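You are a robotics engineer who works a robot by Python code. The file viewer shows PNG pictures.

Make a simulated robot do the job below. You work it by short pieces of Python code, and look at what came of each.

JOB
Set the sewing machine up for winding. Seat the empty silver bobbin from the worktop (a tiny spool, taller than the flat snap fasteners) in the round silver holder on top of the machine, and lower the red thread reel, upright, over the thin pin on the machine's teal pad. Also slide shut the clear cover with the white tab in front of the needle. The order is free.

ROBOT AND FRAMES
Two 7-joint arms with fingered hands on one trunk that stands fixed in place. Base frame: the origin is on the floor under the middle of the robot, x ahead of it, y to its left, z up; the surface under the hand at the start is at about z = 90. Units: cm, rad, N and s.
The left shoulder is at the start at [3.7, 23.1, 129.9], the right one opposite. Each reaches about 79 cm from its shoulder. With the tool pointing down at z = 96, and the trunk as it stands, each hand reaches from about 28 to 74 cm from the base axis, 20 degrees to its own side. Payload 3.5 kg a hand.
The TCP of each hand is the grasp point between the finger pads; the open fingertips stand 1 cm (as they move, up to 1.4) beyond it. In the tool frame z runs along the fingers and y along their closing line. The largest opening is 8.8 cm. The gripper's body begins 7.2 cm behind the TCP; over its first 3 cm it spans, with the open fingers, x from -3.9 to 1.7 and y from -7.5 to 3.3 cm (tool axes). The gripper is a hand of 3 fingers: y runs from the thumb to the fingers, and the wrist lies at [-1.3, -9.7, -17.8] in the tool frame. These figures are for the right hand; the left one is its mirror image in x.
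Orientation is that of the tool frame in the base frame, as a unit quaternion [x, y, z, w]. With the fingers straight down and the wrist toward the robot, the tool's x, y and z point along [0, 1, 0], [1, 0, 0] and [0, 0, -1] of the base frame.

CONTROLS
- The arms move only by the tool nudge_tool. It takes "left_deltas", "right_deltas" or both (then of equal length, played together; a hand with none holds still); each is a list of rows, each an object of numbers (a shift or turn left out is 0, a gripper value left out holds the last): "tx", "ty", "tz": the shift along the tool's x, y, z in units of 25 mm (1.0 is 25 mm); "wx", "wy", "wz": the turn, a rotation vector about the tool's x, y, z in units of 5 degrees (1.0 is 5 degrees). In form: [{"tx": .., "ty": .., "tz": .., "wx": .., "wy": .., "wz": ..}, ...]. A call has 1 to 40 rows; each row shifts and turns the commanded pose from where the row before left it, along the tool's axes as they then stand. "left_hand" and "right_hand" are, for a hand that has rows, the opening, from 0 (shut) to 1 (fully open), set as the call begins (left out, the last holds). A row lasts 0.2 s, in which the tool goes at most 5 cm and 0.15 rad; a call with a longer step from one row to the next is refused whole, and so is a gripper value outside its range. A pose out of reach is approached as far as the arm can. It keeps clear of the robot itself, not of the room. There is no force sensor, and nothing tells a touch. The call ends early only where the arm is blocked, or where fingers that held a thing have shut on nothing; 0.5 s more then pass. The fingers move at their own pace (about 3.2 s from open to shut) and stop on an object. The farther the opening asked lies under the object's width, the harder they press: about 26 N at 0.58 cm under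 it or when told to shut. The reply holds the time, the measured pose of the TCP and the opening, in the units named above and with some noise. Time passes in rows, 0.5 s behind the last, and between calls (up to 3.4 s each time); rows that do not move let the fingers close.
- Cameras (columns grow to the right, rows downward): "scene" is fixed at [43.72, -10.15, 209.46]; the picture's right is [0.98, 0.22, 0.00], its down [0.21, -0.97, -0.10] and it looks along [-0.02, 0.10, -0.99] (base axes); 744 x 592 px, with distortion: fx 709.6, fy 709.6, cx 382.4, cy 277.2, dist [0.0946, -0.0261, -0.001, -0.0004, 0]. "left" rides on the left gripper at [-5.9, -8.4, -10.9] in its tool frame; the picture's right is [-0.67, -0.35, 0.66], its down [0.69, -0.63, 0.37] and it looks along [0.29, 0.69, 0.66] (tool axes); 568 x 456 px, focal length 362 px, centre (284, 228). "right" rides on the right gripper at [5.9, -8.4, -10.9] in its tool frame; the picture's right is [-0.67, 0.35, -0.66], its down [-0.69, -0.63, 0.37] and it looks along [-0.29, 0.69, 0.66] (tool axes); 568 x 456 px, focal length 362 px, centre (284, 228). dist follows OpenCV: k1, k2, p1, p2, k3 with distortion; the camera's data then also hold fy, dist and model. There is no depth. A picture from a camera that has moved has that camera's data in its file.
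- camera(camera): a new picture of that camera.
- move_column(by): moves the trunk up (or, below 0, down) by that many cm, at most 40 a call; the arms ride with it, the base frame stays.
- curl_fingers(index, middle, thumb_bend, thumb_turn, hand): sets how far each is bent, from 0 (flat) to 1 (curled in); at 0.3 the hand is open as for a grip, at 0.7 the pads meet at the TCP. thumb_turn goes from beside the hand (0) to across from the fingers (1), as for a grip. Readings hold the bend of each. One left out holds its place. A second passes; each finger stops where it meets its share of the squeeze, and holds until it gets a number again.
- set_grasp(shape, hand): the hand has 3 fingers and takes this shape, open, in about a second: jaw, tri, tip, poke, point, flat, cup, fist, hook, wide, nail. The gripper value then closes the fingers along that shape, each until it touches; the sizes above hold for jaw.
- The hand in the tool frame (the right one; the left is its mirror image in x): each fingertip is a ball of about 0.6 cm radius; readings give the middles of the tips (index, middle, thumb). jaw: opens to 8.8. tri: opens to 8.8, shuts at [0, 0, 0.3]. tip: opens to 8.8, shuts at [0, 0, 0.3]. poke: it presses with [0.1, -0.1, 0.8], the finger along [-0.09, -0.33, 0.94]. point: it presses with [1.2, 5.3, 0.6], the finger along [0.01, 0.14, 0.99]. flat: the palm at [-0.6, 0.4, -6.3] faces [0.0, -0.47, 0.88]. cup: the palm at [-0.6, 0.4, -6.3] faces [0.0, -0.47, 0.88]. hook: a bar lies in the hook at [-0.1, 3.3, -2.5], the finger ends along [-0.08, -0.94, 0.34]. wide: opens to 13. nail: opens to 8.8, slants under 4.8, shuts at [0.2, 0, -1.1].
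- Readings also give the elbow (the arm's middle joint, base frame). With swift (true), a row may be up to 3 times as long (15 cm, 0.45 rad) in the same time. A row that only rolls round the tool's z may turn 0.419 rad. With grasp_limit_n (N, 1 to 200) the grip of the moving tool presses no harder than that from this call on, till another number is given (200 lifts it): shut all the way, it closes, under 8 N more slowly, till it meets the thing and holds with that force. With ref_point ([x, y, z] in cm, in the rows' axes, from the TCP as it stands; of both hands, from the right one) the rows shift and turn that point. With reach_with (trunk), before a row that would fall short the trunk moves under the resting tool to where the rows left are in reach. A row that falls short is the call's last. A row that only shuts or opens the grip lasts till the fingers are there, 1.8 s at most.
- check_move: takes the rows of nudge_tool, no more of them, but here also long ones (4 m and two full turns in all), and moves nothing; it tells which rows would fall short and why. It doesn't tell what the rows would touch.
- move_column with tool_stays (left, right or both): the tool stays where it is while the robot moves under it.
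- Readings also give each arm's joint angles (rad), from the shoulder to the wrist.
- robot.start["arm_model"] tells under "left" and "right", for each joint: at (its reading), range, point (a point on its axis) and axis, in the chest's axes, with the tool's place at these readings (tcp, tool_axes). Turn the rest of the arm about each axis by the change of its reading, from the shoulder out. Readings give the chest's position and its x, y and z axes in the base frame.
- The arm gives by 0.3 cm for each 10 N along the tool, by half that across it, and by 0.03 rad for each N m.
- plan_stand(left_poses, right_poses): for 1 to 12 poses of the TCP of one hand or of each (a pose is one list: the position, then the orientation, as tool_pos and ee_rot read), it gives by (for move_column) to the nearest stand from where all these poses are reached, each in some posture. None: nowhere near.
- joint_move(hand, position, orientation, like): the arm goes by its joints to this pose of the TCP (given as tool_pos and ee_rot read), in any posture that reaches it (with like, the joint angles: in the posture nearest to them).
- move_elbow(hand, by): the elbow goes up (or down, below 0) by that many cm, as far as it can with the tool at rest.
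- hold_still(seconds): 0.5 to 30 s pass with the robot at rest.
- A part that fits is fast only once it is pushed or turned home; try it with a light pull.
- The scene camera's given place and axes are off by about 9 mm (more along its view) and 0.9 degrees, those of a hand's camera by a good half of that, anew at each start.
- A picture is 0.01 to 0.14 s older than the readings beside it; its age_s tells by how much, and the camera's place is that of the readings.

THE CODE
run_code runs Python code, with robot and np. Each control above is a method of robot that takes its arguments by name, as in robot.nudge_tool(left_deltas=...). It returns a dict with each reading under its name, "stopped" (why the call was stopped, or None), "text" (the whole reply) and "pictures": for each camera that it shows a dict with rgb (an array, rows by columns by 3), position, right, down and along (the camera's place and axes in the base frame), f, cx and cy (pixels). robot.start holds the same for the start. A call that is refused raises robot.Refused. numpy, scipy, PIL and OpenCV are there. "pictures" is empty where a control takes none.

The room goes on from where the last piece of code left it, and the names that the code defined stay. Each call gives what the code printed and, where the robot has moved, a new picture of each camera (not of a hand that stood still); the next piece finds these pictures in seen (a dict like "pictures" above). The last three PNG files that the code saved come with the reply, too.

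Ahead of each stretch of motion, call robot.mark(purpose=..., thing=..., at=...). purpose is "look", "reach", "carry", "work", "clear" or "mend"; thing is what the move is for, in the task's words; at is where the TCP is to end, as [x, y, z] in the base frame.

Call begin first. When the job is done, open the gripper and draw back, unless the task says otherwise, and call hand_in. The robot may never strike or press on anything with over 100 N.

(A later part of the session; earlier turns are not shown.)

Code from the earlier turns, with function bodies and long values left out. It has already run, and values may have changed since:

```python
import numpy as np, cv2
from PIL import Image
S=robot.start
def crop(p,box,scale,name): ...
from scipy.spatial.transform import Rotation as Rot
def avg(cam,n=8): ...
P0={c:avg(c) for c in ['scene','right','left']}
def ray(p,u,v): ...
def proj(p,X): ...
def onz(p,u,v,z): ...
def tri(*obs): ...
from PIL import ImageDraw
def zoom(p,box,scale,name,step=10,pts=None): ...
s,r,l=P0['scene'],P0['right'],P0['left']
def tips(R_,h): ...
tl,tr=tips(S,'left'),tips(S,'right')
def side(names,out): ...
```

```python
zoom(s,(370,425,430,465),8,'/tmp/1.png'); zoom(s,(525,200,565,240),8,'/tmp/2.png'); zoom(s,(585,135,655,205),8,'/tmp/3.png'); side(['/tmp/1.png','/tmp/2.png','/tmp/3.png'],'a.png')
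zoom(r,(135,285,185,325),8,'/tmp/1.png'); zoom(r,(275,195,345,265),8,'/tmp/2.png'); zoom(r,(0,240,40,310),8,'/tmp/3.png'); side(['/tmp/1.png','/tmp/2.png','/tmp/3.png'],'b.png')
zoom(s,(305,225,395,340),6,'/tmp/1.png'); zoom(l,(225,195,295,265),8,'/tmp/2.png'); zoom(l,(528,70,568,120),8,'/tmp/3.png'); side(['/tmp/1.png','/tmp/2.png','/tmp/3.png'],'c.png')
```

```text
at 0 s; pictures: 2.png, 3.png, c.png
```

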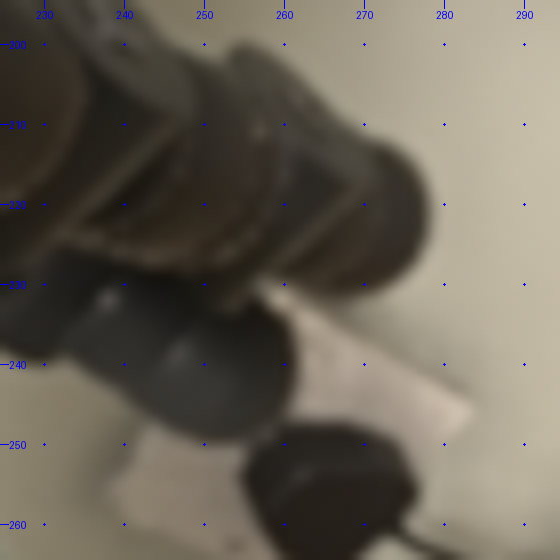

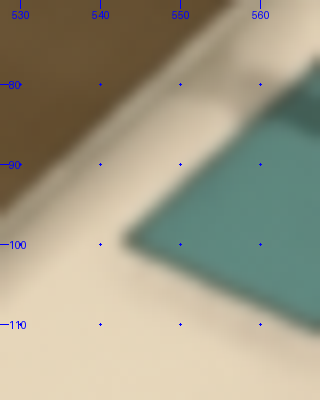

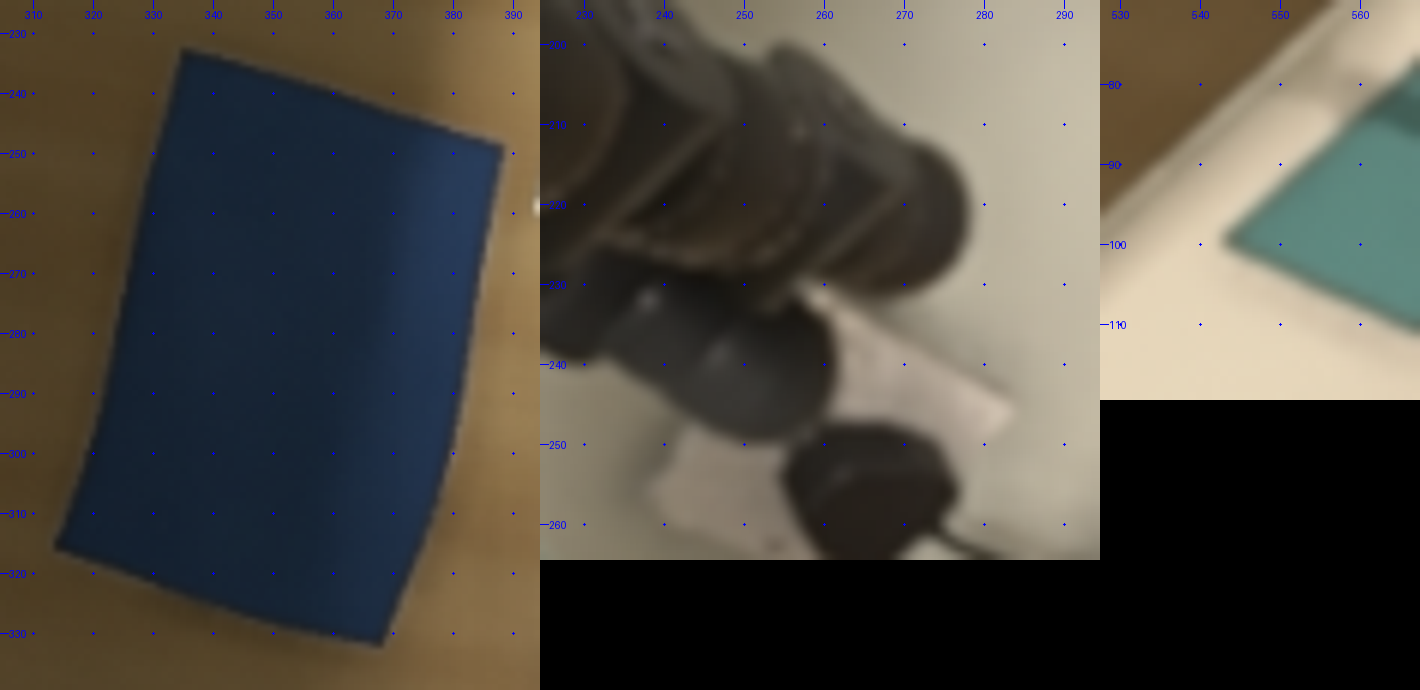

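View /workdir/runs/start0/a.png

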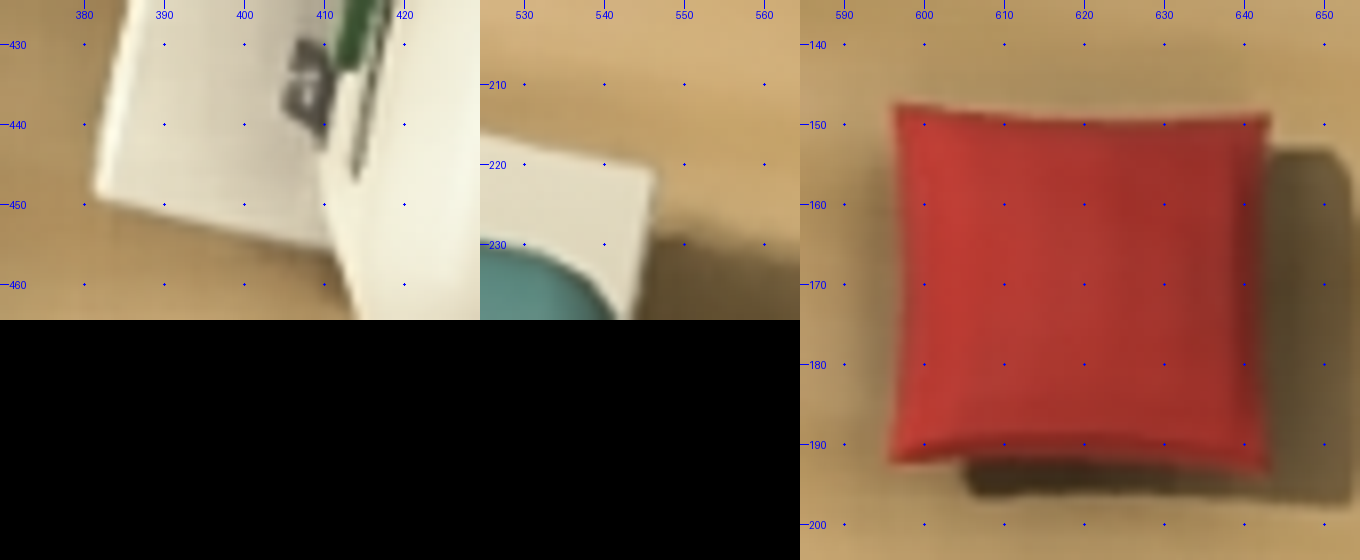

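View /workdir/runs/start0/b.png

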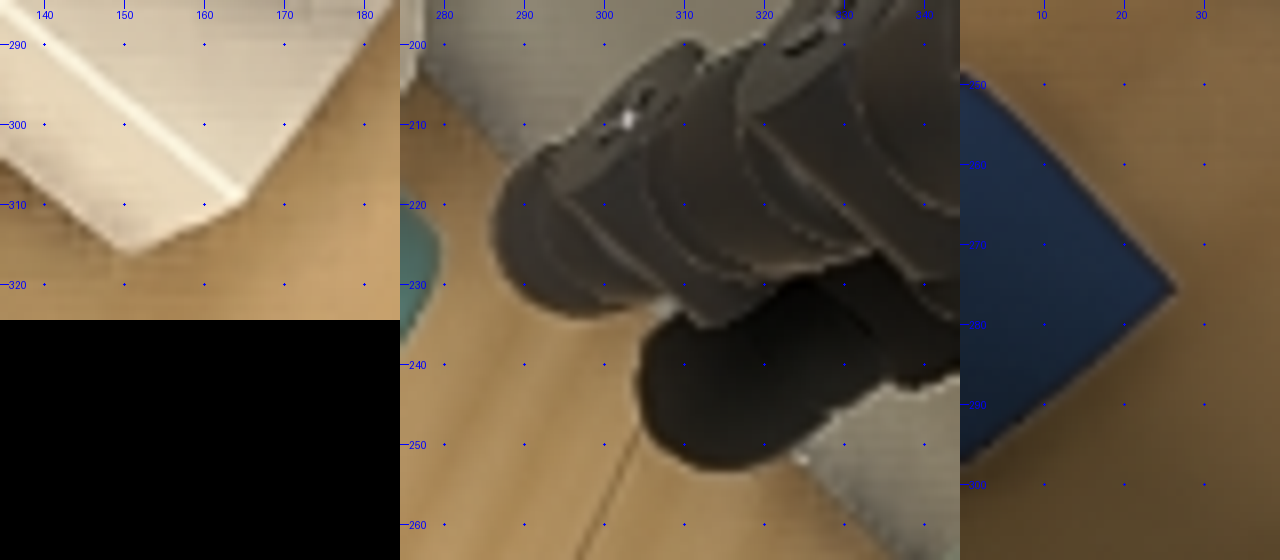

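```python
from scipy.optimize import least_squares
def zoomim(p,box,scale,step=10,pts=None):
    zoom(p,box,scale,'/tmp/z.bmp',step,pts); return Image.open('/tmp/z.bmp').copy()
def multi(name,*ims):
    W=sum(i.width for i in ims);H=max(i.height for i in ims)
    o=Image.new('RGB',(W,H));x=0
    for i in ims:o.paste(i,(x,0));x+=i.width
    o.save(name)
def avg(cam,n=8):
    rs=[robot.camera(camera=cam) for _ in range(n)]; ps=[q['pictures'][cam] for q in rs]
    p=dict(ps[-1]); p['rgb']=np.mean([q['rgb'].astype(float) for q in ps],0).round().astype(np.uint8)
    for k in ['position','right','down','along']: p[k]=np.mean([q[k] for q in ps],0)
    p['cam']=cam; p['rs']=[{k:v for k,v in q.items() if k!='pictures'} for q in rs]
    return p
t=avg('left',4); print(t['rs'][0]); print(t['rs'][1].get('left_tool_pos'))
FR={'s0':dict(s,cam='scene'),'r0':dict(r,cam='right'),'l0':dict(l,cam='left')}
OBS=[]
def add(fr,sig=0.6,**k):
    for n,(u,v) in k.items(): OBS.append((fr,n,u,v,sig))
add('s0',bob=(443.9,510.4),hold=(468.2,445.5),red=(480.8,161),grey=(420.6,149),bFL=(434.5,197.6),bBL=(546.5,220.7),bFR=(381,449.2),pin=(485,367.6),
    nFL=(453.3,240.5),nFR=(443.8,287.5),pFL=(468.3,346.5),pBL=(502.5,354),pBR=(496.5,388.5),pFR=(461.7,380.5),cloth=(368.3,332.3),wb=(437.8,262.2),wBR=(445.2,273.3),wBL=(449.3,253.8))
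add('r0',bob=(220.3,292.3),hold=(247.2,188),bFR=(165,309.8),bFRb=(150.8,316.6),pin=(200.3,119.5),nFR=(39.5,167.8),nBR=(75.7,146),pFL=(165.2,127),pBL=(185.3,112.5),pBR=(210.3,138.5),pFR=(192.8,154.3),cloth=(26.7,275.7),wBR=(24.7,158))
add('l0',red=(431.9,344.3),grey=(476.7,403.6),bFL=(498,346),bBL=(420.7,258.3),bFLb=(508,351),nFL=(511.7,294.7),nFR=(558,260.3),pBL=(542.5,99.4),wBL=(526.3,286.3),wBR=(545.5,271.5))
add('s0',sig=1.2,c1=(595.7,147.2),c2=(643.5,148.7),c3=(643.5,194),c4=(595.3,192.4))
add('l0',sig=1.2,c1=(354.7,290),c2=(334.7,268.3),c3=(355,241.3),c4=(376.7,262.3))
FIX=[('r0',tr[0],298,222.3,1.5),('r0',tr[1],315.8,241.6,1.5),('l0',tl[0],266.3,220.5,1.5),('l0',tl[1],250,238,1.5),
     ('s0',tl[0],459.5,76.5,1.5),('s0',tl[1],464.5,62.5,1.5),('s0',tl[2],358,50,1.5)]
SAMEZ=[['bFL','bBL','bFR','nFL','nFR','nBR','wBL','wBR'],['pFL','pBL','pBR','pFR'],['red','grey'],['bFRb','bFLb'],['c1','c2','c3','c4']]
SAMEXY=[('bFR','bFRb'),('bFL','bFLb')]
EXTRA=[lambda L:[(L['cloth'][2]-L['bFRb'][2]-0.2)/0.3,(L['bFRb'][2]-90)/0.6]]
CAL={c:np.zeros(6) for c in ['scene','left','right']}; LM={}; FD={}
def cor(p,c=None,fd=None):
    c=CAL[p['cam']] if c is None else c
    if fd is not None: c=c+fd
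    M=np.array([p['right'],p['down'],p['along']]).T; M2=M@Rot.from_rotvec(c[:3]).as_matrix()
    return dict(p,position=p['position']+M@c[3:],right=M2[:,0],down=M2[:,1],along=M2[:,2])
def C(fr): return cor(FR[fr],None,FD.get(fr))
def ba(verbose=True):
    names=sorted({o[1] for o in OBS}); cams=list(CAL); frs=[f for f in FR if FR[f]['cam']!='scene' and any(o[0]==f for o in OBS)]
    for n in names:
        if n not in LM:
            ob=[(cor(FR[o[0]]),o[2],o[3]) for o in OBS if o[1]==n]
            LM[n]=tri(*ob)[0] if len(ob)>1 else onz(*ob[0],93)
    x0=np.concatenate([CAL[c] for c in cams]+[FD.get(f,np.zeros(6)) for f in frs]+[LM[n] for n in names]); k0=18+6*len(frs)
    def unpack(x): return {c:x[6*i:6*i+6] for i,c in enumerate(cams)},{f:x[18+6*i:24+6*i] for i,f in enumerate(frs)},{n:x[k0+3*i:k0+3*i+3] for i,n in enumerate(names)}
    def res(x):
        c,fd,L=unpack(x); F={f:cor(p,c[p['cam']],fd.get(f)) for f,p in FR.items()}; F0={f:cor(FR[f],c[FR[f]['cam']]) for f in {q[0] for q in FIX}}; e=[]
        for f,n,u,v,sg in OBS: e+=list((proj(F[f],L[n])-[u,v])/sg)
        for f,X,u,v,sg in FIX: e+=list((proj(F0[f],X)-[u,v])/sg)
        for g in SAMEZ:
            z=np.array([L[n][2] for n in g if n in L]); e+=list((z-z.mean())/0.07)
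        for a,b in SAMEXY: e+=list((L[a]-L[b])[:2]/0.04)
        for fn in EXTRA: e+=list(fn(L))
        for k in cams: e+=list(c[k][:3]/(0.016 if k=='scene' else 0.008))+list(c[k][3:]/(0.9 if k=='scene' else 0.45))
        for f in frs: e+=list(fd[f][:3]/0.0015)+list(fd[f][3:]/0.04)
        return np.array(e)
    o=least_squares(res,x0,loss='soft_l1',f_scale=2,x_scale='jac'); c,fd,L=unpack(o.x); CAL.update(c); LM.update(L); FD.update(fd)
    sd=np.sqrt(np.diag(np.linalg.pinv(o.jac.T@o.jac))); _,_,SD=unpack(sd)
    e=o.fun
    print('cost',round(o.cost,1),'n',len(e)-len(x0)); 
    for k in cams: print(k,np.degrees(c[k][:3]).round(2),c[k][3:].round(2))
    for i,ob in enumerate(OBS):
        if np.abs(e[2*i:2*i+2]).max()>2: print('  big',ob[:2],(e[2*i:2*i+2]*ob[4]).round(1))
    print('fix res',[(e[2*len(OBS)+2*i:2*len(OBS)+2*i+2]*q[4]).round(1).tolist() for i,q in enumerate(FIX)])
    for n in names:
        if verbose is True or n in verbose: print(n,L[n].round(2),SD[n].round(2))
np.set_printoptions(suppress=True,precision=3,linewidth=150)
ba()
```

```text
{'stopped': None, 'text': 'taken', 'taken': ''}
None
cost 13.5 n 63
scene [ 0.41 -0.1   0.21] [-0.17 -0.8  -2.31]
left [-0.06  0.17 -0.11] [-0.05 -0.21 -0.83]
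right [ 0.34 -0.28 -0.03] [ 0.29 -0.23 -0.27]
fix res [[1.0, 0.5], [-0.2, -0.5], [0.2, -0.9], [-0.3, 0.8], [0.2, 0.2], [-1.3, 0.0], [0.3, -1.4]]
bBL [64.87 17.62 96.01] [0.4  0.26 0.46]
bFL [46.15 17.61 96.02] [0.31 0.23 0.46]
bFLb [46.16 17.6  90.27] [0.31 0.24 0.5 ]
bFR [ 46.17 -24.23  96.01] [0.36 0.29 0.46]
bFRb [ 46.18 -24.23  90.27] [0.36 0.3  0.49]
bob [ 58.37 -32.18  90.82] [0.47 0.38 0.67]
c1 [71.42 32.88 91.73] [0.5  0.41 0.72]
c2 [79.29 34.2  91.73] [0.57 0.43 0.72]
c3 [80.79 26.5  91.73] [0.57 0.39 0.72]
c4 [72.87 25.24 91.73] [0.51 0.37 0.72]
cloth [39.87 -6.36 90.15] [0.33 0.24 0.58]
grey [42.11 25.8  93.82] [0.31 0.29 0.74]
hold [ 56.53 -18.61 117.64] [0.31 0.2  0.31]
nBR [57.69  3.26 96.02] [0.39 0.26 0.46]
nFL [50.64 11.16 96.02] [0.32 0.22 0.46]
nFR [50.69  3.29 96.03] [0.33 0.22 0.46]
pBL [ 58.69  -6.16 117.14] [0.28 0.18 0.28]
pBR [ 58.76 -10.7  117.13] [0.29 0.19 0.28]
pFL [ 54.14  -6.15 117.18] [0.26 0.17 0.28]
pFR [ 54.16 -10.67 117.18] [0.27 0.17 0.28]
pin [ 56.37  -8.41 120.2 ] [0.27 0.17 0.28]
red [52.55 25.9  93.83] [0.37 0.3  0.73]
wBL [50.41  8.86 96.02] [0.32 0.22 0.46]
wBR [50.44  5.54 96.01] [0.32 0.22 0.46]
wb [  81.21  106.9  -593.95] [4.36 3.34 0.5 ]
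at 0 s; pictures: none, as the robot has not moved
```

```python
OBS[:]=[o for o in OBS if o[1]!='wb']; LM.pop('wb')
from scipy.interpolate import CubicSpline, PchipInterpolator
from scipy.spatial.transform import Slerp
R0=Rot.from_matrix(np.array([[0,1,0],[1,0,0],[0,0,-1.]]).T)
def ori(yaw=0,pitch=0): return Rot.from_euler('z',yaw,degrees=True)*Rot.from_euler('y',-pitch,degrees=True)*R0
CMD={h:(np.array(S[h+'_tool_pos']),Rot.from_quat(S[h+'_ee_rot'])) for h in ['left','right']}
def path(h,pts,rot=None,v=3.5,start=None,n=None,rot_end=1.0,rot_start=0.0):
    p0,r0=CMD[h] if start is None else start; rot=r0 if rot is None else rot
    Pt=np.array([p0]+[np.array(p,float) for p in pts]); d=np.r_[0,np.cumsum(np.linalg.norm(np.diff(Pt,axis=0),axis=1)+1e-6)]
    f=PchipInterpolator(d/d[-1],Pt); ang=(r0.inv()*rot).magnitude()
    if n is None: n=int(max(2,np.ceil(max(d[-1]/v,ang/0.12/(rot_end-rot_start))*1.45)))
    t=np.linspace(0,1,n+1); u=0.25*t+0.75*(1-np.cos(np.pi*t))/2
    sl=Slerp([0,1],Rot.concatenate([r0,rot])); poses=[(f(x),sl(float(np.clip((x-rot_start)/(rot_end-rot_start),0,1)))) for x in u]
    rows=[]
    for (pa,ra),(pb,rb) in zip(poses[:-1],poses[1:]):
        tt=ra.inv().apply(pb-pa)/2.5; w=np.degrees((ra.inv()*rb).as_rotvec())/5
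        rows.append(dict(zip(['tx','ty','tz','wx','wy','wz'],map(float,np.r_[tt,w]))))
    return rows,poses
LAST=S
def show(o,h):
    print('t',o.get('time'),'stopped',o['stopped']); 
    for k in ['tool_pos','ee_rot','finger_gap','bend','fingertips','joint angles','elbow']: print(' ',k,o.get(h+'_'+k))
    print('  cmd',CMD[h][0],'err',np.array(o[h+'_tool_pos'])-CMD[h][0],'rot err deg',np.degrees((Rot.from_quat(o[h+'_ee_rot'])*CMD[h][1].inv()).as_rotvec()),'chest',o.get('chest position'))
def go(h,pts,rot=None,hand=None,limit=None,**k):
    global LAST
    rows,poses=path(h,pts,rot,**k); a={h+'_deltas':rows}
    if hand is not None: a[h+'_hand']=hand
    if limit is not None: a['grasp_limit_n']=limit
    o=robot.nudge_tool(**a); CMD[h]=poses[-1]; LAST=o; show(o,h); return o
def chk(h,*segs):
    st=CMD[h]; rows=[]
    for pts,rot,n in segs:
        rw,ps=path(h,pts,rot,start=st,n=n); rows+=rw; st=ps[-1]
    print(robot.check_move(**{h+'_deltas':rows})['text'])
cs=C('s0')
for n,uv,z in [('tabFL',(396.8,245.3),96.8),('tabFR',(393.6,259.8),96.8),('tabBL',(402.3,246.5),96.8),('covFL',(403.5,244.8),96.2),('covFR',(399.5,263),96.2),('covBL',(428.8,249.8),96.2),('wFL',(430.3,250.3),96),('wFR',(426.5,269),96),('wheel',(453,504),112),('wheelF',(423,490),110),('wheelB',(483,503),110),('colF',(410,450),96),('block',(315,547),92),('head',(455,270),103),('box',(575,80),90),('box2',(515,70),90)]:
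    print(n,onz(cs,*uv,z))
chk('right',([(50,-33,110)],ori(30),8),([(58.3,-32.2,97),(58.3,-32.2,91)],None,6),([(56,-34,105),(55,-31,121),(56.5,-18.6,123),(56.5,-18.6,118)],None,14))
chk('left',([(38,7.2,97)],ori(0,25),10),([(44,7.2,97)],None,2),([(42,14,104),(52.5,25.9,100),(52.5,25.9,93)],ori(-20),10),([(50,25,115),(50,15,127),(56.4,-8.4,126),(56.4,-8.4,120)],None,14))
print([robot.camera(camera='right')['pictures']['right']['position'] for _ in range(4)])
```

```text
tabFL [41.695  8.311 96.8  ]
tabFR [41.687  5.858 96.8  ]
tabBL [42.617  8.308 96.8  ]
covFL [42.747  8.719 96.2  ]
covFR [42.736  5.626 96.2  ]
covBL [46.988  8.785 96.2  ]
wFL [47.252  8.788 96.   ]
wFR [47.279  5.618 96.   ]
wheel [ 56.797 -27.145 112.   ]
wheelF [ 52.643 -26.572 110.   ]
wheelB [ 61.073 -26.464 110.   ]
colF [ 50.644 -23.352  96.   ]
block [ 39.05  -41.861  92.   ]
head [ 51.372   5.473 103.   ]
box [66.007 44.587 90.   ]
box2 [55.399 44.261 90.   ]
right hand would fall short: row 6, 7, 8, 9, 10, 11, 12, 13, 14, 15, 16, 17, 18, 19, 20, 21, 22, 23, 24, 25, 26, 27, 28 (row 6: joint 7 at its end (1 is at the shoulder); short by 0.5 cm and 0.0 rad; another posture of the arm reaches the last pose; with reach_with the robot looks for a place from which the rows are in reach)
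right fingertips at the last pose, as now bent (base frame): [[60.3, -15.7, 118.0], [61.1, -16.9, 117.9], [52.0, -21.1, 118.1]]
every row is in reach
left fingertips at the last pose, as now bent (base frame): [[60.7, -10.4, 119.9], [61.2, -9.2, 119.8], [51.5, -6.6, 120.0]]
[array([ 20.92, -12.2 , 150.78]), array([ 20.92, -12.2 , 150.78]), array([ 20.92, -12.2 , 150.78]), array([ 20.92, -12.2 , 150.78])]
at 0 s; pictures: scene
```

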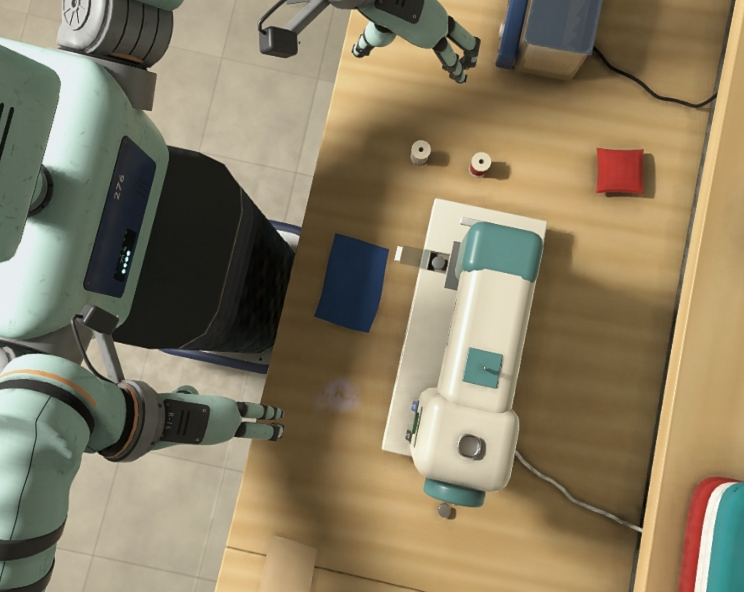

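```python
for yaw in [0,10,15,20,25]:
    print(yaw); chk('right',([(50,-33,110)],ori(yaw),8),([(58.3,-32.2,97),(58.3,-32.2,91)],None,6),([(56,-34,105),(55,-31,121),(56.5,-18.6,123),(56.5,-18.6,118)],None,14))
AM=S['arm_model']
def fk(h,q,R_=None,allp=False):
    R_=LAST if R_ is None else R_; m=AM[h]; Rm=np.eye(3); t=np.zeros(3); pts=[]
    for i in range(7):
        a=np.array(m['axis'][i]); a=a/np.linalg.norm(a); p=np.array(m['point'][i]); pts.append(Rm@p+t)
        Ri=Rot.from_rotvec(a*(q[i]-m['at'][i])).as_matrix(); t=t+Rm@(p-Ri@p); Rm=Rm@Ri
    Cx=np.array(R_['chest axes']).T; c=np.array(R_['chest position'])
    P=Cx@(Rm@np.array(m['tcp'])+t)+c; Rt=Rot.from_matrix(Cx@Rm@np.array(m['tool_axes']).T)
    return (P,Rt,np.array(pts)@Cx.T+c) if allp else (P,Rt)
print(fk('right',S['right_joint angles'],allp=True))
def ik(h,P,Rt,q0,w=0.02):
    rg=np.array(AM[h]['range'])
    def e(q):
        p,r_=fk(h,q); return np.r_[p-P,30*(r_*Rt.inv()).as_rotvec(),w*(q-q0)]
    o=least_squares(e,np.clip(q0,rg[:,0]+.06,rg[:,1]-.06),bounds=(rg[:,0]+.05,rg[:,1]-.05)); return o.x,np.linalg.norm(o.fun[:6])
q0=np.array(S['right_joint angles'])
for yaw in [0,15,30]:
  q=q0
  for P in [(40,-26,125),(50,-33,110),(58.3,-32.2,91),(55,-31,121),(56.5,-18.6,118)]:
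    q,e=ik('right',np.array(P),ori(yaw),q); print(yaw,P,q,round(e,2),fk('right',q,allp=True)[2][3])
```

```text
0
every row is in reach
right fingertips at the last pose, as now bent (base frame): [[61.2, -18.1, 118.0], [61.3, -19.5, 117.9], [51.3, -18.6, 118.1]]
10
every row is in reach
right fingertips at the last pose, as now bent (base frame): [[61.0, -17.2, 118.0], [61.4, -18.5, 117.9], [51.4, -19.4, 118.1]]
15
right hand would fall short: row 21, 22 (row 21: joint 7 at its end (1 is at the shoulder); short by 1.8 cm and 0.0 rad; another posture of the arm reaches the last pose; with reach_with the robot looks for a place from which the rows are in reach)
right fingertips at the last pose, as now bent (base frame): [[60.9, -16.8, 118.0], [61.4, -18.1, 117.9], [51.5, -19.9, 118.1]]
20
right hand would fall short: row 12, 13, 14, 15, 16, 17, 18, 19, 20, 21, 22, 23, 24 (row 12: joint 7 at its end (1 is at the shoulder); short by 3.4 cm and 0.0 rad; another posture of the arm reaches the last pose; with reach_with the robot looks for a place from which the rows are in reach)
right fingertips at the last pose, as now bent (base frame): [[60.7, -16.4, 118.0], [61.3, -17.7, 117.9], [51.6, -20.3, 118.1]]
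25
right hand would fall short: row 7, 8, 9, 10, 11, 12, 13, 14, 15, 16, 17, 18, 19, 20, 21, 22, 23, 24, 25 (row 7: joint 7 at its end (1 is at the shoulder); short by 0.7 cm and 0.0 rad; another posture of the arm reaches the last pose; with reach_with the robot looks for a place from which the rows are in reach)
right fingertips at the last pose, as now bent (base frame): [[60.5, -16.0, 118.0], [61.2, -17.3, 117.9], [51.8, -20.7, 118.1]]
(array([ 29.032, -18.002, 140.064]), Rotation.from_matrix(array([[-0.   ,  1.   , -0.001],
                            [ 1.   ,  0.   ,  0.001],
                            [ 0.001, -0.001, -1.   ]])), array([[  2.105, -17.282, 126.954],
       [  3.801, -23.073, 129.944],
       [  6.865, -30.318, 134.393],
       [ 15.07 , -45.494, 146.838],
       [ 17.398, -37.725, 151.97 ],
       [ 19.357, -19.307, 157.855],
       [ 22.661, -19.298, 153.453]]))
0 (40, -26, 125) [ 1.74   1.658 -1.255  2.28  -2.098  1.552 -2.518] 0.0 [ 13.259 -50.185 139.629]
0 (50, -33, 110) [ 1.355  1.516 -1.398  1.949 -2.252  1.051 -2.479] 0.0 [ 17.209 -50.279 133.765]
0 (58.3, -32.2, 91) [ 1.074  1.029 -1.426  1.34  -2.397  0.713 -2.394] 0.0 [ 25.288 -44.18  121.709]
0 (55, -31, 121) [ 1.569  1.383 -1.304  1.692 -2.105  1.328 -2.777] 0.0 [ 20.989 -47.387 136.391]
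0 (56.5, -18.6, 118) [ 1.624  1.084 -1.355  1.687 -2.302  1.414 -2.496] 0.0 [ 27.637 -41.273 135.555]
15 (40, -26, 125) [ 1.72   1.714 -1.27   2.24  -1.896  1.349 -2.787] 0.0 [ 11.7   -50.773 139.341]
15 (50, -33, 110) [ 1.356  1.541 -1.419  1.886 -1.97   0.871 -2.85 ] 0.0 [ 16.547 -50.553 133.97 ]
15 (58.3, -32.2, 91) [ 1.084  1.041 -1.451  1.267 -1.979  0.54  -2.9  ] 0.0 [ 25.211 -44.358 122.045]
15 (55, -31, 121) [ 2.093  1.38  -2.062  1.68  -1.576  0.836 -2.952] 1.18 [ 19.312 -45.301 143.421]
15 (56.5, -18.6, 118) [ 2.063  1.084 -2.025  1.657 -1.69   0.795 -2.606] 0.0 [ 25.451 -38.818 144.101]
30 (40, -26, 125) [ 2.726  1.634 -2.478  2.219 -1.582  0.896 -2.952] 2.03 [  9.171 -48.345 145.713]
30 (50, -33, 110) [ 2.082  1.429 -2.395  1.895 -1.577  0.364 -2.952] 2.86 [ 18.176 -46.771 142.133]
30 (58.3, -32.2, 91) [ 1.579  0.827 -2.516  1.135 -2.317 -0.343 -1.638] 0.0 [ 31.098 -37.147 129.914]
30 (55, -31, 121) [ 2.097  1.057 -2.516  1.064 -2.812 -1.055 -0.673] 7.59 [ 25.522 -38.903 143.892]
30 (56.5, -18.6, 118) [ 2.203  0.935 -2.516  1.562 -2.812 -0.304 -0.947] 6.72 [ 26.135 -34.998 146.504]
at 0 s; pictures: scene
```

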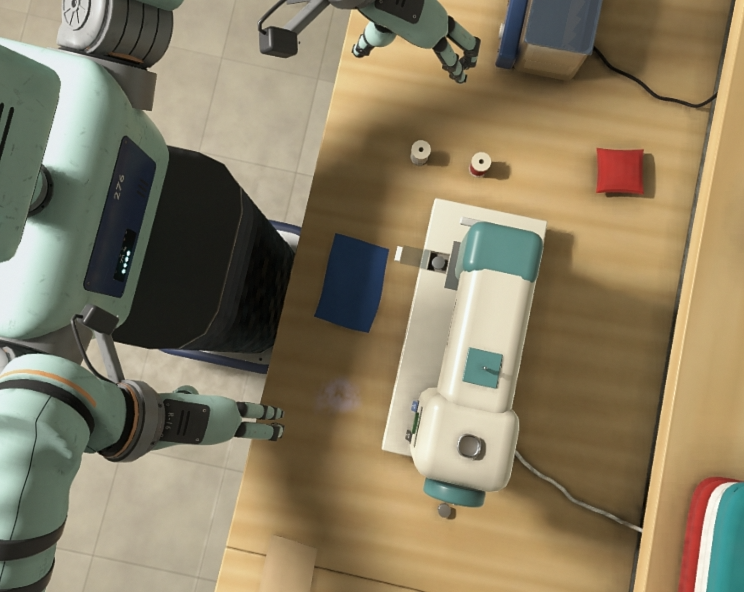

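```python
multi('a.png',zoomim(s,(240,0,380,80),5,pts=[proj(cs,l['position'])]),zoomim(s,(20,290,200,480),4,step=20,pts=[proj(cs,r['position']),proj(cs,[19.36,-19.3,157.85]),proj(cs,[22.66,-19.3,153.45])]))
for uv in [(88,305),(116,314),(110,334),(80,325),(71,320)]: print(uv,onz(cs,*uv,152.5)-S['right_tool_pos'])
for uv in [(50,352),(135,380)]: print(uv,onz(cs,*uv,155)-S['right_tool_pos'])
chk('right',([(43,-29,122),(52,-33.5,104)],ori(12),8),([(58.3,-32.2,95),(58.3,-32.2,90.8)],None,6),([(58,-32.6,96),(55,-34,108),(55,-30,121),(56.5,-18.6,122),(56.5,-18.6,118)],ori(5),14))
```

```text
(88, 305) [-10.579   7.33   12.63 ]
(116, 314) [-8.183  7.083 12.63 ]
(110, 334) [-8.235  5.388 12.63 ]
(80, 325) [-10.779   5.603  12.63 ]
(71, 320) [-11.589   5.85   12.63 ]
(50, 352) [-11.403   3.21   15.13 ]
(135, 380) [-4.487  2.438 15.13 ]
every row is in reach
right fingertips at the last pose, as now bent (base frame): [[61.1, -17.6, 118.0], [61.4, -19.0, 117.9], [51.3, -19.0, 118.1]]
at 0 s; pictures: scene, a.png
```

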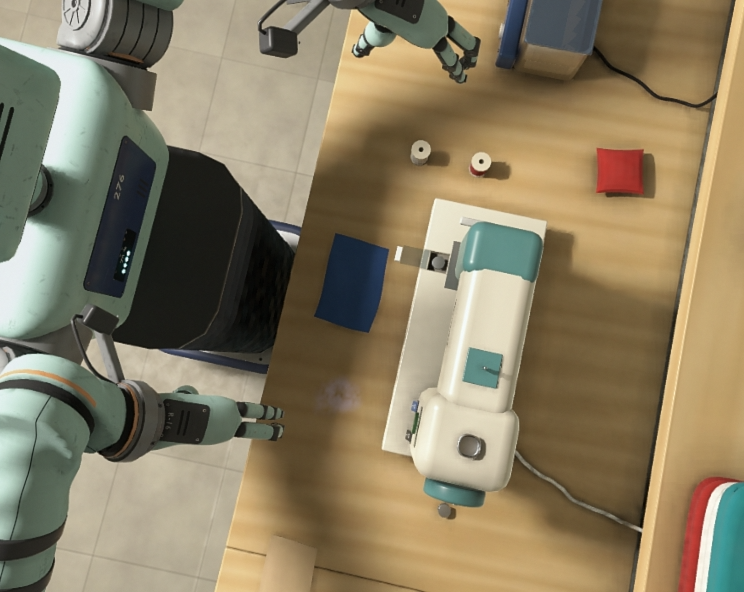

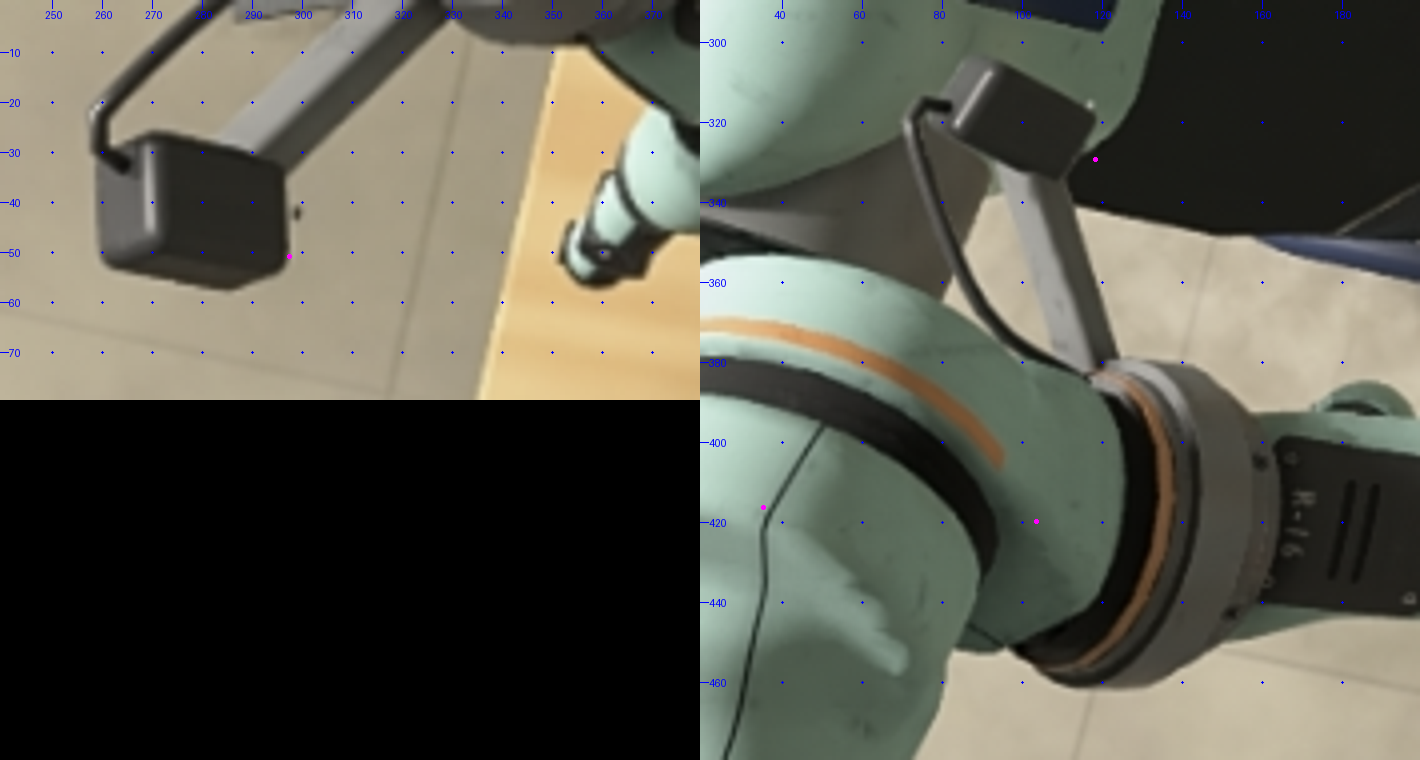

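```python
robot.mark(purpose='reach',thing='empty silver bobbin',at=[58.4,-32.2,90.9])
o=go('right',[(43,-29,122),(54,-33.2,102)],ori(12),hand=0.5)
RD={}
def snap(name,cam,n=8):
    p=avg(cam,n); p.pop('rs'); FR[name]=p; RD[name]=LAST; return p
r1=snap('r1','right'); s1=snap('s1','scene')
print(proj(C('r1'),LM['bob']))
u,v=proj(C('r1'),LM['bob']).astype(int)
zoom(r1,(u-40,v-40,u+40,v+40),10,'a.png')
```

```text
t 5.7 stopped None
  tool_pos [53.88, -33.16, 102.2]
  ee_rot [0.627, 0.779, 0.001, -0.003]
  finger_gap 4.43
  bend [0.5, 0.5, 0.5, 1.0]
  fingertips [[0.46, 2.79, 0.28], [-0.89, 2.8, 0.33], [-0.02, -2.85, 0.2]]
  joint angles [1.19, 1.353, -1.386, 1.695, -2.107, 0.777, -2.745]
  elbow [20.43, -49.21, 128.97]
  cmd [ 54.  -33.2 102. ] err [-0.12  0.04  0.2 ] rot err deg [0.305 0.195 0.34 ] chest [-1.66, -0.12, 126.94]
[195.964 291.207]
at 6 s; pictures: scene, right, a.png
```

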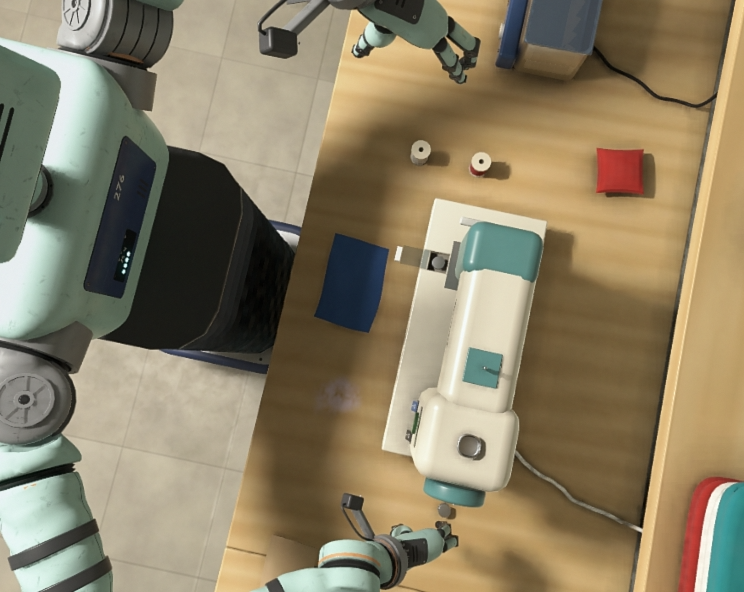

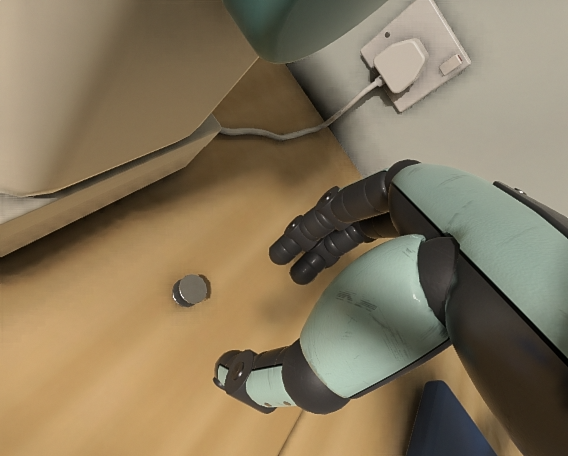

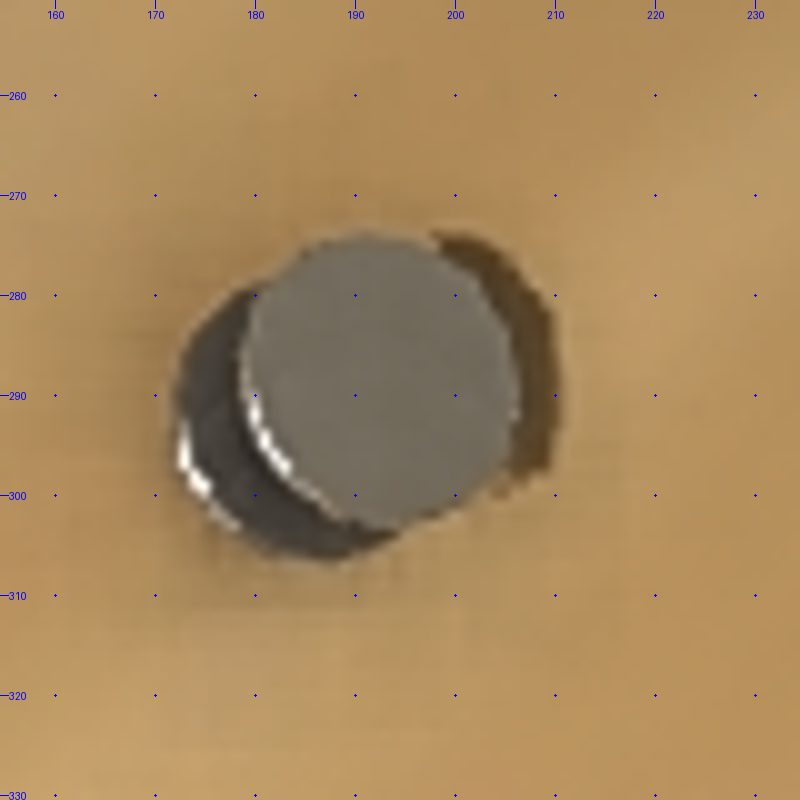

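```python
t1=tips(LAST,'right')
multi('a.png',zoomim(r1,(350,0,480,120),5),zoomim(r,(268,135,328,195),10))
multi('b.png',zoomim(r1,(255,225,335,295),8,pts=[proj(C('r1'),t) for t in t1]),zoomim(r1,(200,335,280,405),8,pts=[proj(C('r1'),t) for t in t1]))
multi('c.png',zoomim(s1,(380,500,470,570),9,pts=[proj(C('s1'),t) for t in t1]),zoomim(r1,(160,100,240,200),7))
```

```text
at 6 s; pictures: a.png, b.png, c.png
```

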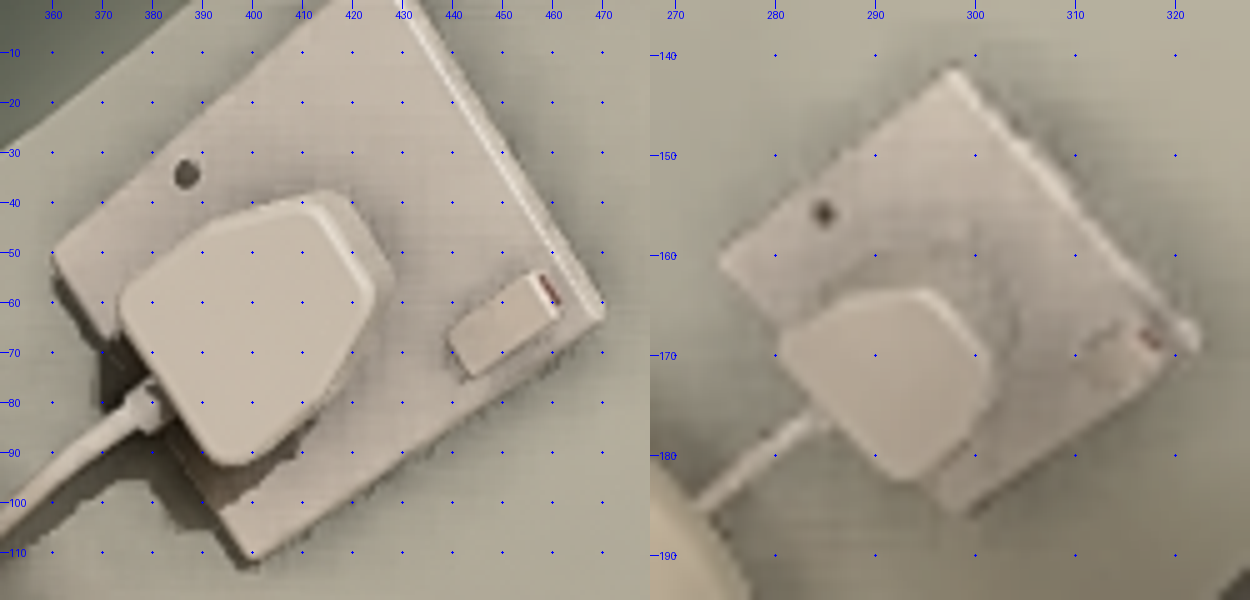

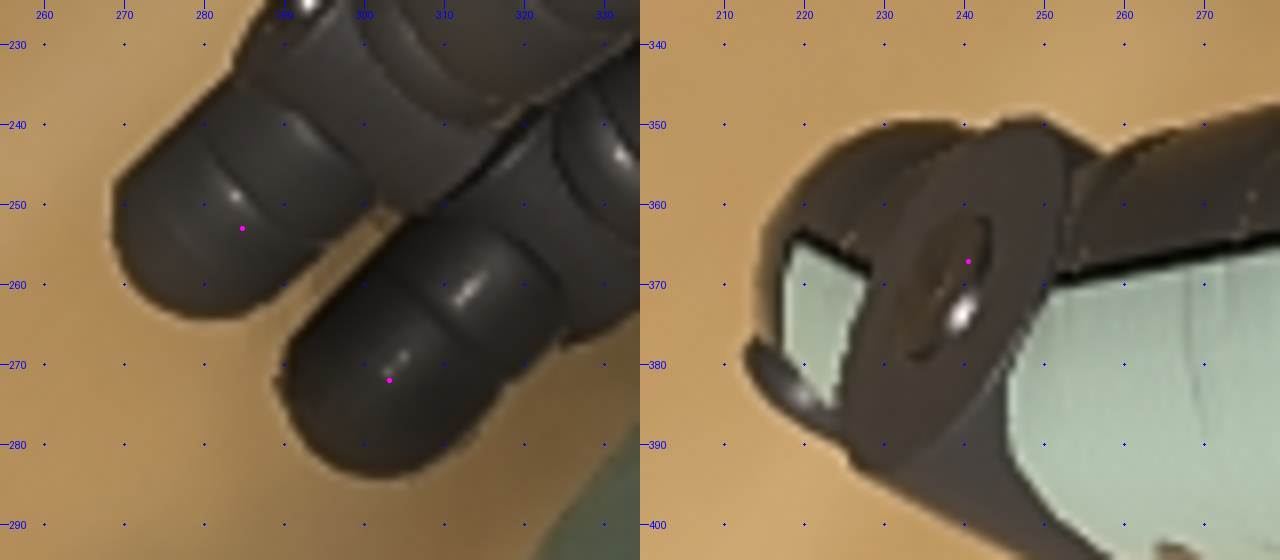

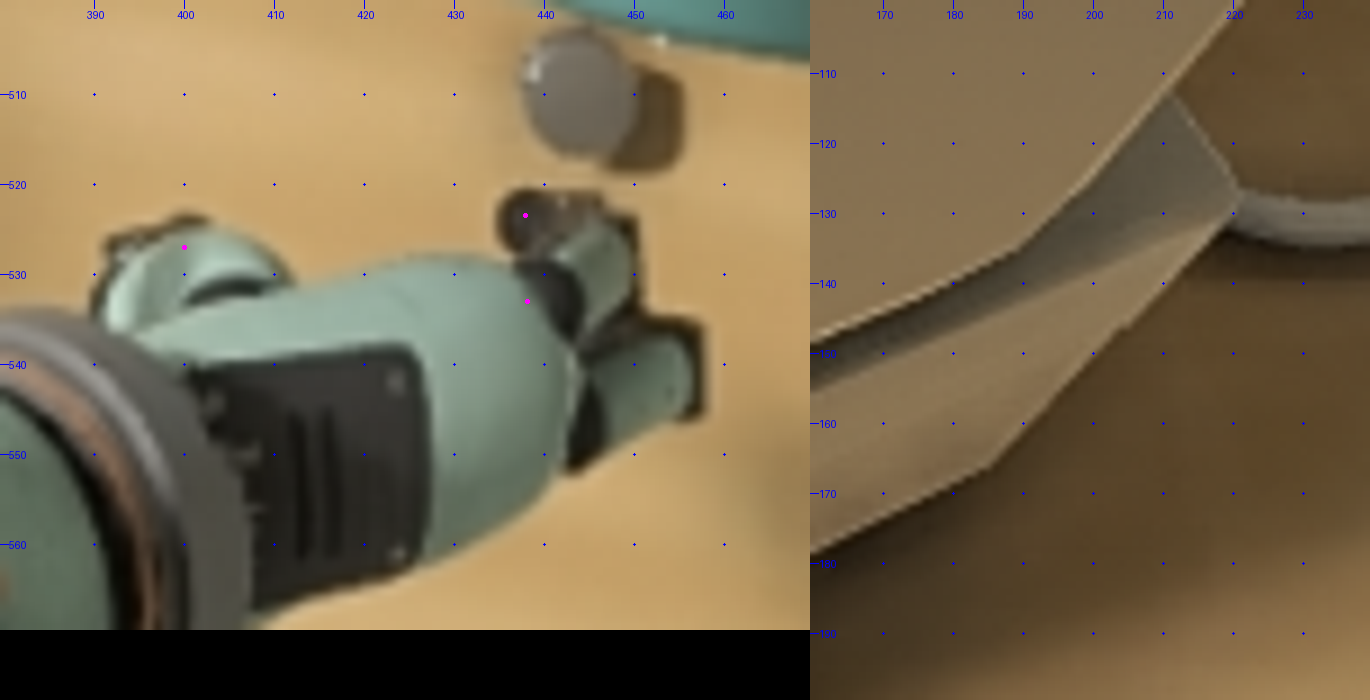

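```python
add('r1',bob=(192.4,288.6),screw=(386.8,34.3),sw=(459.3,57.3),bBR=(221,128.5),bBRb=(185.3,166))
add('r1',sig=1,so1=(359.5,50.5),so2=(400,111.7),bobb=(185.2,292.6))
add('r0',screw=(284.8,155.8),sw=(317.5,168.3)); add('r0',sig=1,so1=(274.3,160.5),so2=(298.5,186.3))
add('l0',sig=1,screw=(500.3,11),so1=(501.7,27))
FIX+=[('r1',t1[0],281,251.9,1.5),('r1',t1[1],302.3,271.7,1.5),('r1',t1[2],233.5,368,3),('s1',t1[0],438.5,524.2,0.8)]
SAMEZ[0].append('bBR'); SAMEZ[3]+=['bBRb','bobb']; SAMEXY+=[('bBR','bBRb'),('bob','bobb')]
EXTRA.append(lambda L:(L['bBR']-L['bBL']-L['bFR']+L['bFL'])[:2]/0.07)
ba(['bob','bobb','bBRb','bBR','bFR','hold','pin','red','pFL'])
c=C('r1'); z=LM['bob'][2]
print([np.linalg.norm(onz(c,*uv,z)-LM['bob']) for uv in [(178.4,287),(206.4,290),(191,273.8),(193.5,303.3)]])
```

```text
cost 20.0 n 88
scene [ 0.55 -0.16  0.25] [-0.12 -0.63 -2.21]
left [-0.11  0.14 -0.01] [-0.03 -0.21 -0.9 ]
right [ 0.48 -0.66 -0.14] [ 0.48 -0.15  0.01]
fix res [[-0.3, -0.4], [-1.2, -1.0], [0.2, -1.0], [-0.2, 0.6], [0.3, -0.1], [-1.3, -0.2], [0.3, -1.6], [1.9, 0.6], [-0.7, 0.3], [2.6, 0.8], [0.0, 0.3]]
bBR [ 64.95 -24.02  95.94] [0.19 0.09 0.2 ]
bBRb [ 64.97 -24.02  90.39] [0.19 0.09 0.25]
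bFR [ 46.15 -24.08  95.96] [0.14 0.1  0.22]
bob [ 58.1  -31.9   91.27] [0.16 0.08 0.27]
bobb [ 58.09 -31.9   90.33] [0.16 0.09 0.25]
hold [ 56.45 -18.53 117.61] [0.13 0.08 0.21]
pFL [ 54.07  -6.11 117.13] [0.11 0.08 0.17]
pin [ 56.3   -8.36 120.14] [0.12 0.08 0.19]
red [52.48 26.02 93.77] [0.27 0.22 0.58]
[np.float64(1.0170099994524429), np.float64(1.0830669621609068), np.float64(1.0510020064398586), np.float64(1.0115622758750586)]
at 6 s; pictures: none, as the robot has not moved
```

```python
Rg=ori(12)
tg=LM['bob']-Rg.apply([-0.2,0.03,0]); tg[2]=93.6
o=go('right',[tg+[-1,-0.3,3.5],tg],Rg,hand=0.38,v=2.5)
r2=snap('r2','right'); s2=snap('s2','scene'); t2=tips(LAST,'right')
u,v=proj(C('r2'),LM['bob']).astype(int); print(u,v)
zoom(r2,(u-50,v-70,u+100,v+60),7,'a.png',pts=[proj(C('r2'),t) for t in list(t2)+[LM['bob'],LM['bobb']]])
```

```text
t 7.3 stopped None
  tool_pos [57.75, -31.61, 93.53]
  ee_rot [0.627, 0.779, 0.0, -0.003]
  finger_gap 3.21
  bend [0.54, 0.55, 0.56, 1.0]
  fingertips [[0.42, 2.28, 0.39], [-0.94, 2.25, 0.32], [0.0, -2.31, 0.23]]
  joint angles [1.1, 1.101, -1.408, 1.395, -2.131, 0.646, -2.751]
  elbow [24.31, -45.53, 123.54]
  cmd [ 58.031 -31.711  93.6  ] err [-0.281  0.101 -0.07 ] rot err deg [0.216 0.267 0.34 ] chest [-1.61, -0.11, 126.94]
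244 313
at 7 s; pictures: scene, right, a.png
```

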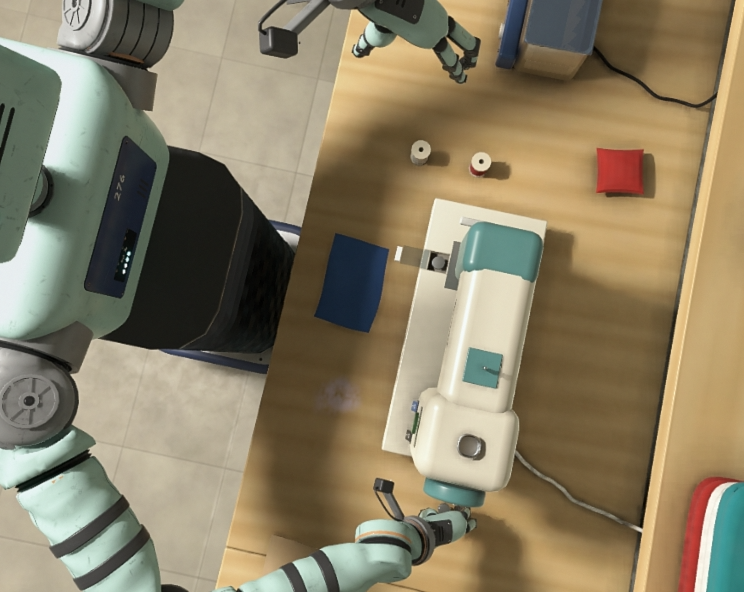

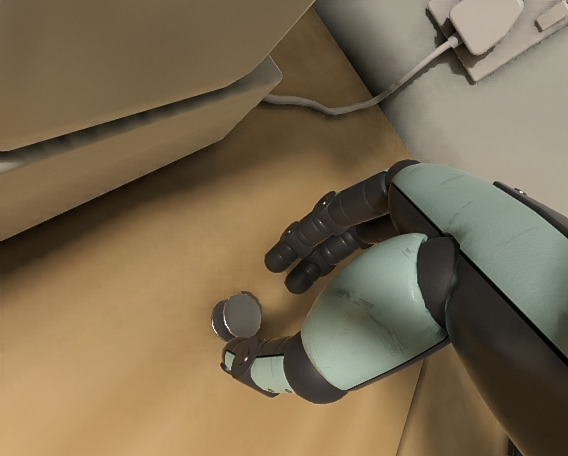

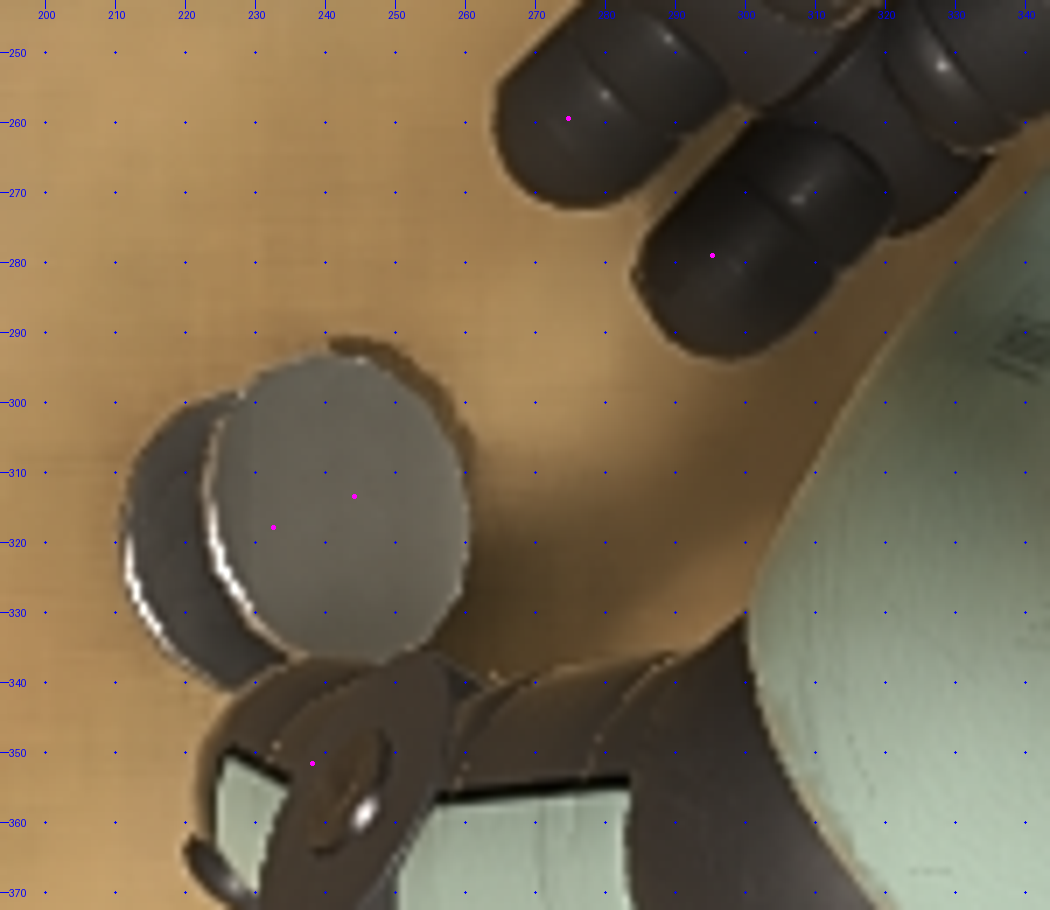

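```python
multi('a.png',zoomim(r2,(205,45,295,150),6,pts=[proj(C('r2'),LM[n]) for n in ['bBR','bBRb']]),zoomim(r2,(415,0,568,100),5,pts=[proj(C('r2'),LM[n]) for n in ['so1','so2','sw']]))
add('r2',bob=(242.4,315.6)); add('r2',sig=1,bobb=(229,320.3))
FIX+=[('r2',t2[0],276.3,259.7,1.5),('r2',t2[1],297.3,280.8,1.5)]
ba(['bob','bobb','bBRb','bBR','bFR','hold','pin','red','pFL'])
```

```text
cost 23.1 n 96
scene [ 0.57 -0.2   0.23] [-0.07 -0.6  -2.23]
left [-0.18  0.17  0.03] [-0.05 -0.24 -0.87]
right [ 0.39 -0.75 -0.19] [ 0.48 -0.19  0.05]
fix res [[0.3, -0.2], [-0.5, -0.8], [0.2, -1.1], [-0.2, 0.6], [0.3, -0.0], [-1.3, -0.1], [0.3, -1.5], [2.4, 0.9], [-0.1, 0.7], [2.9, 1.6], [0.1, 0.5], [-1.1, 0.1], [-1.4, -1.5]]
bBR [ 64.97 -24.01  95.8 ] [0.19 0.07 0.18]
bBRb [ 64.98 -24.    90.21] [0.19 0.08 0.22]
bFR [ 46.13 -24.08  95.82] [0.13 0.09 0.2 ]
bob [ 58.06 -31.9   91.19] [0.15 0.07 0.21]
bobb [ 58.05 -31.9   90.14] [0.14 0.08 0.22]
hold [ 56.45 -18.52 117.51] [0.13 0.08 0.2 ]
pFL [ 54.07  -6.1  117.04] [0.11 0.08 0.16]
pin [ 56.3   -8.35 120.05] [0.12 0.08 0.19]
red [52.45 26.08 93.62] [0.26 0.21 0.58]
at 7 s; pictures: a.png
```

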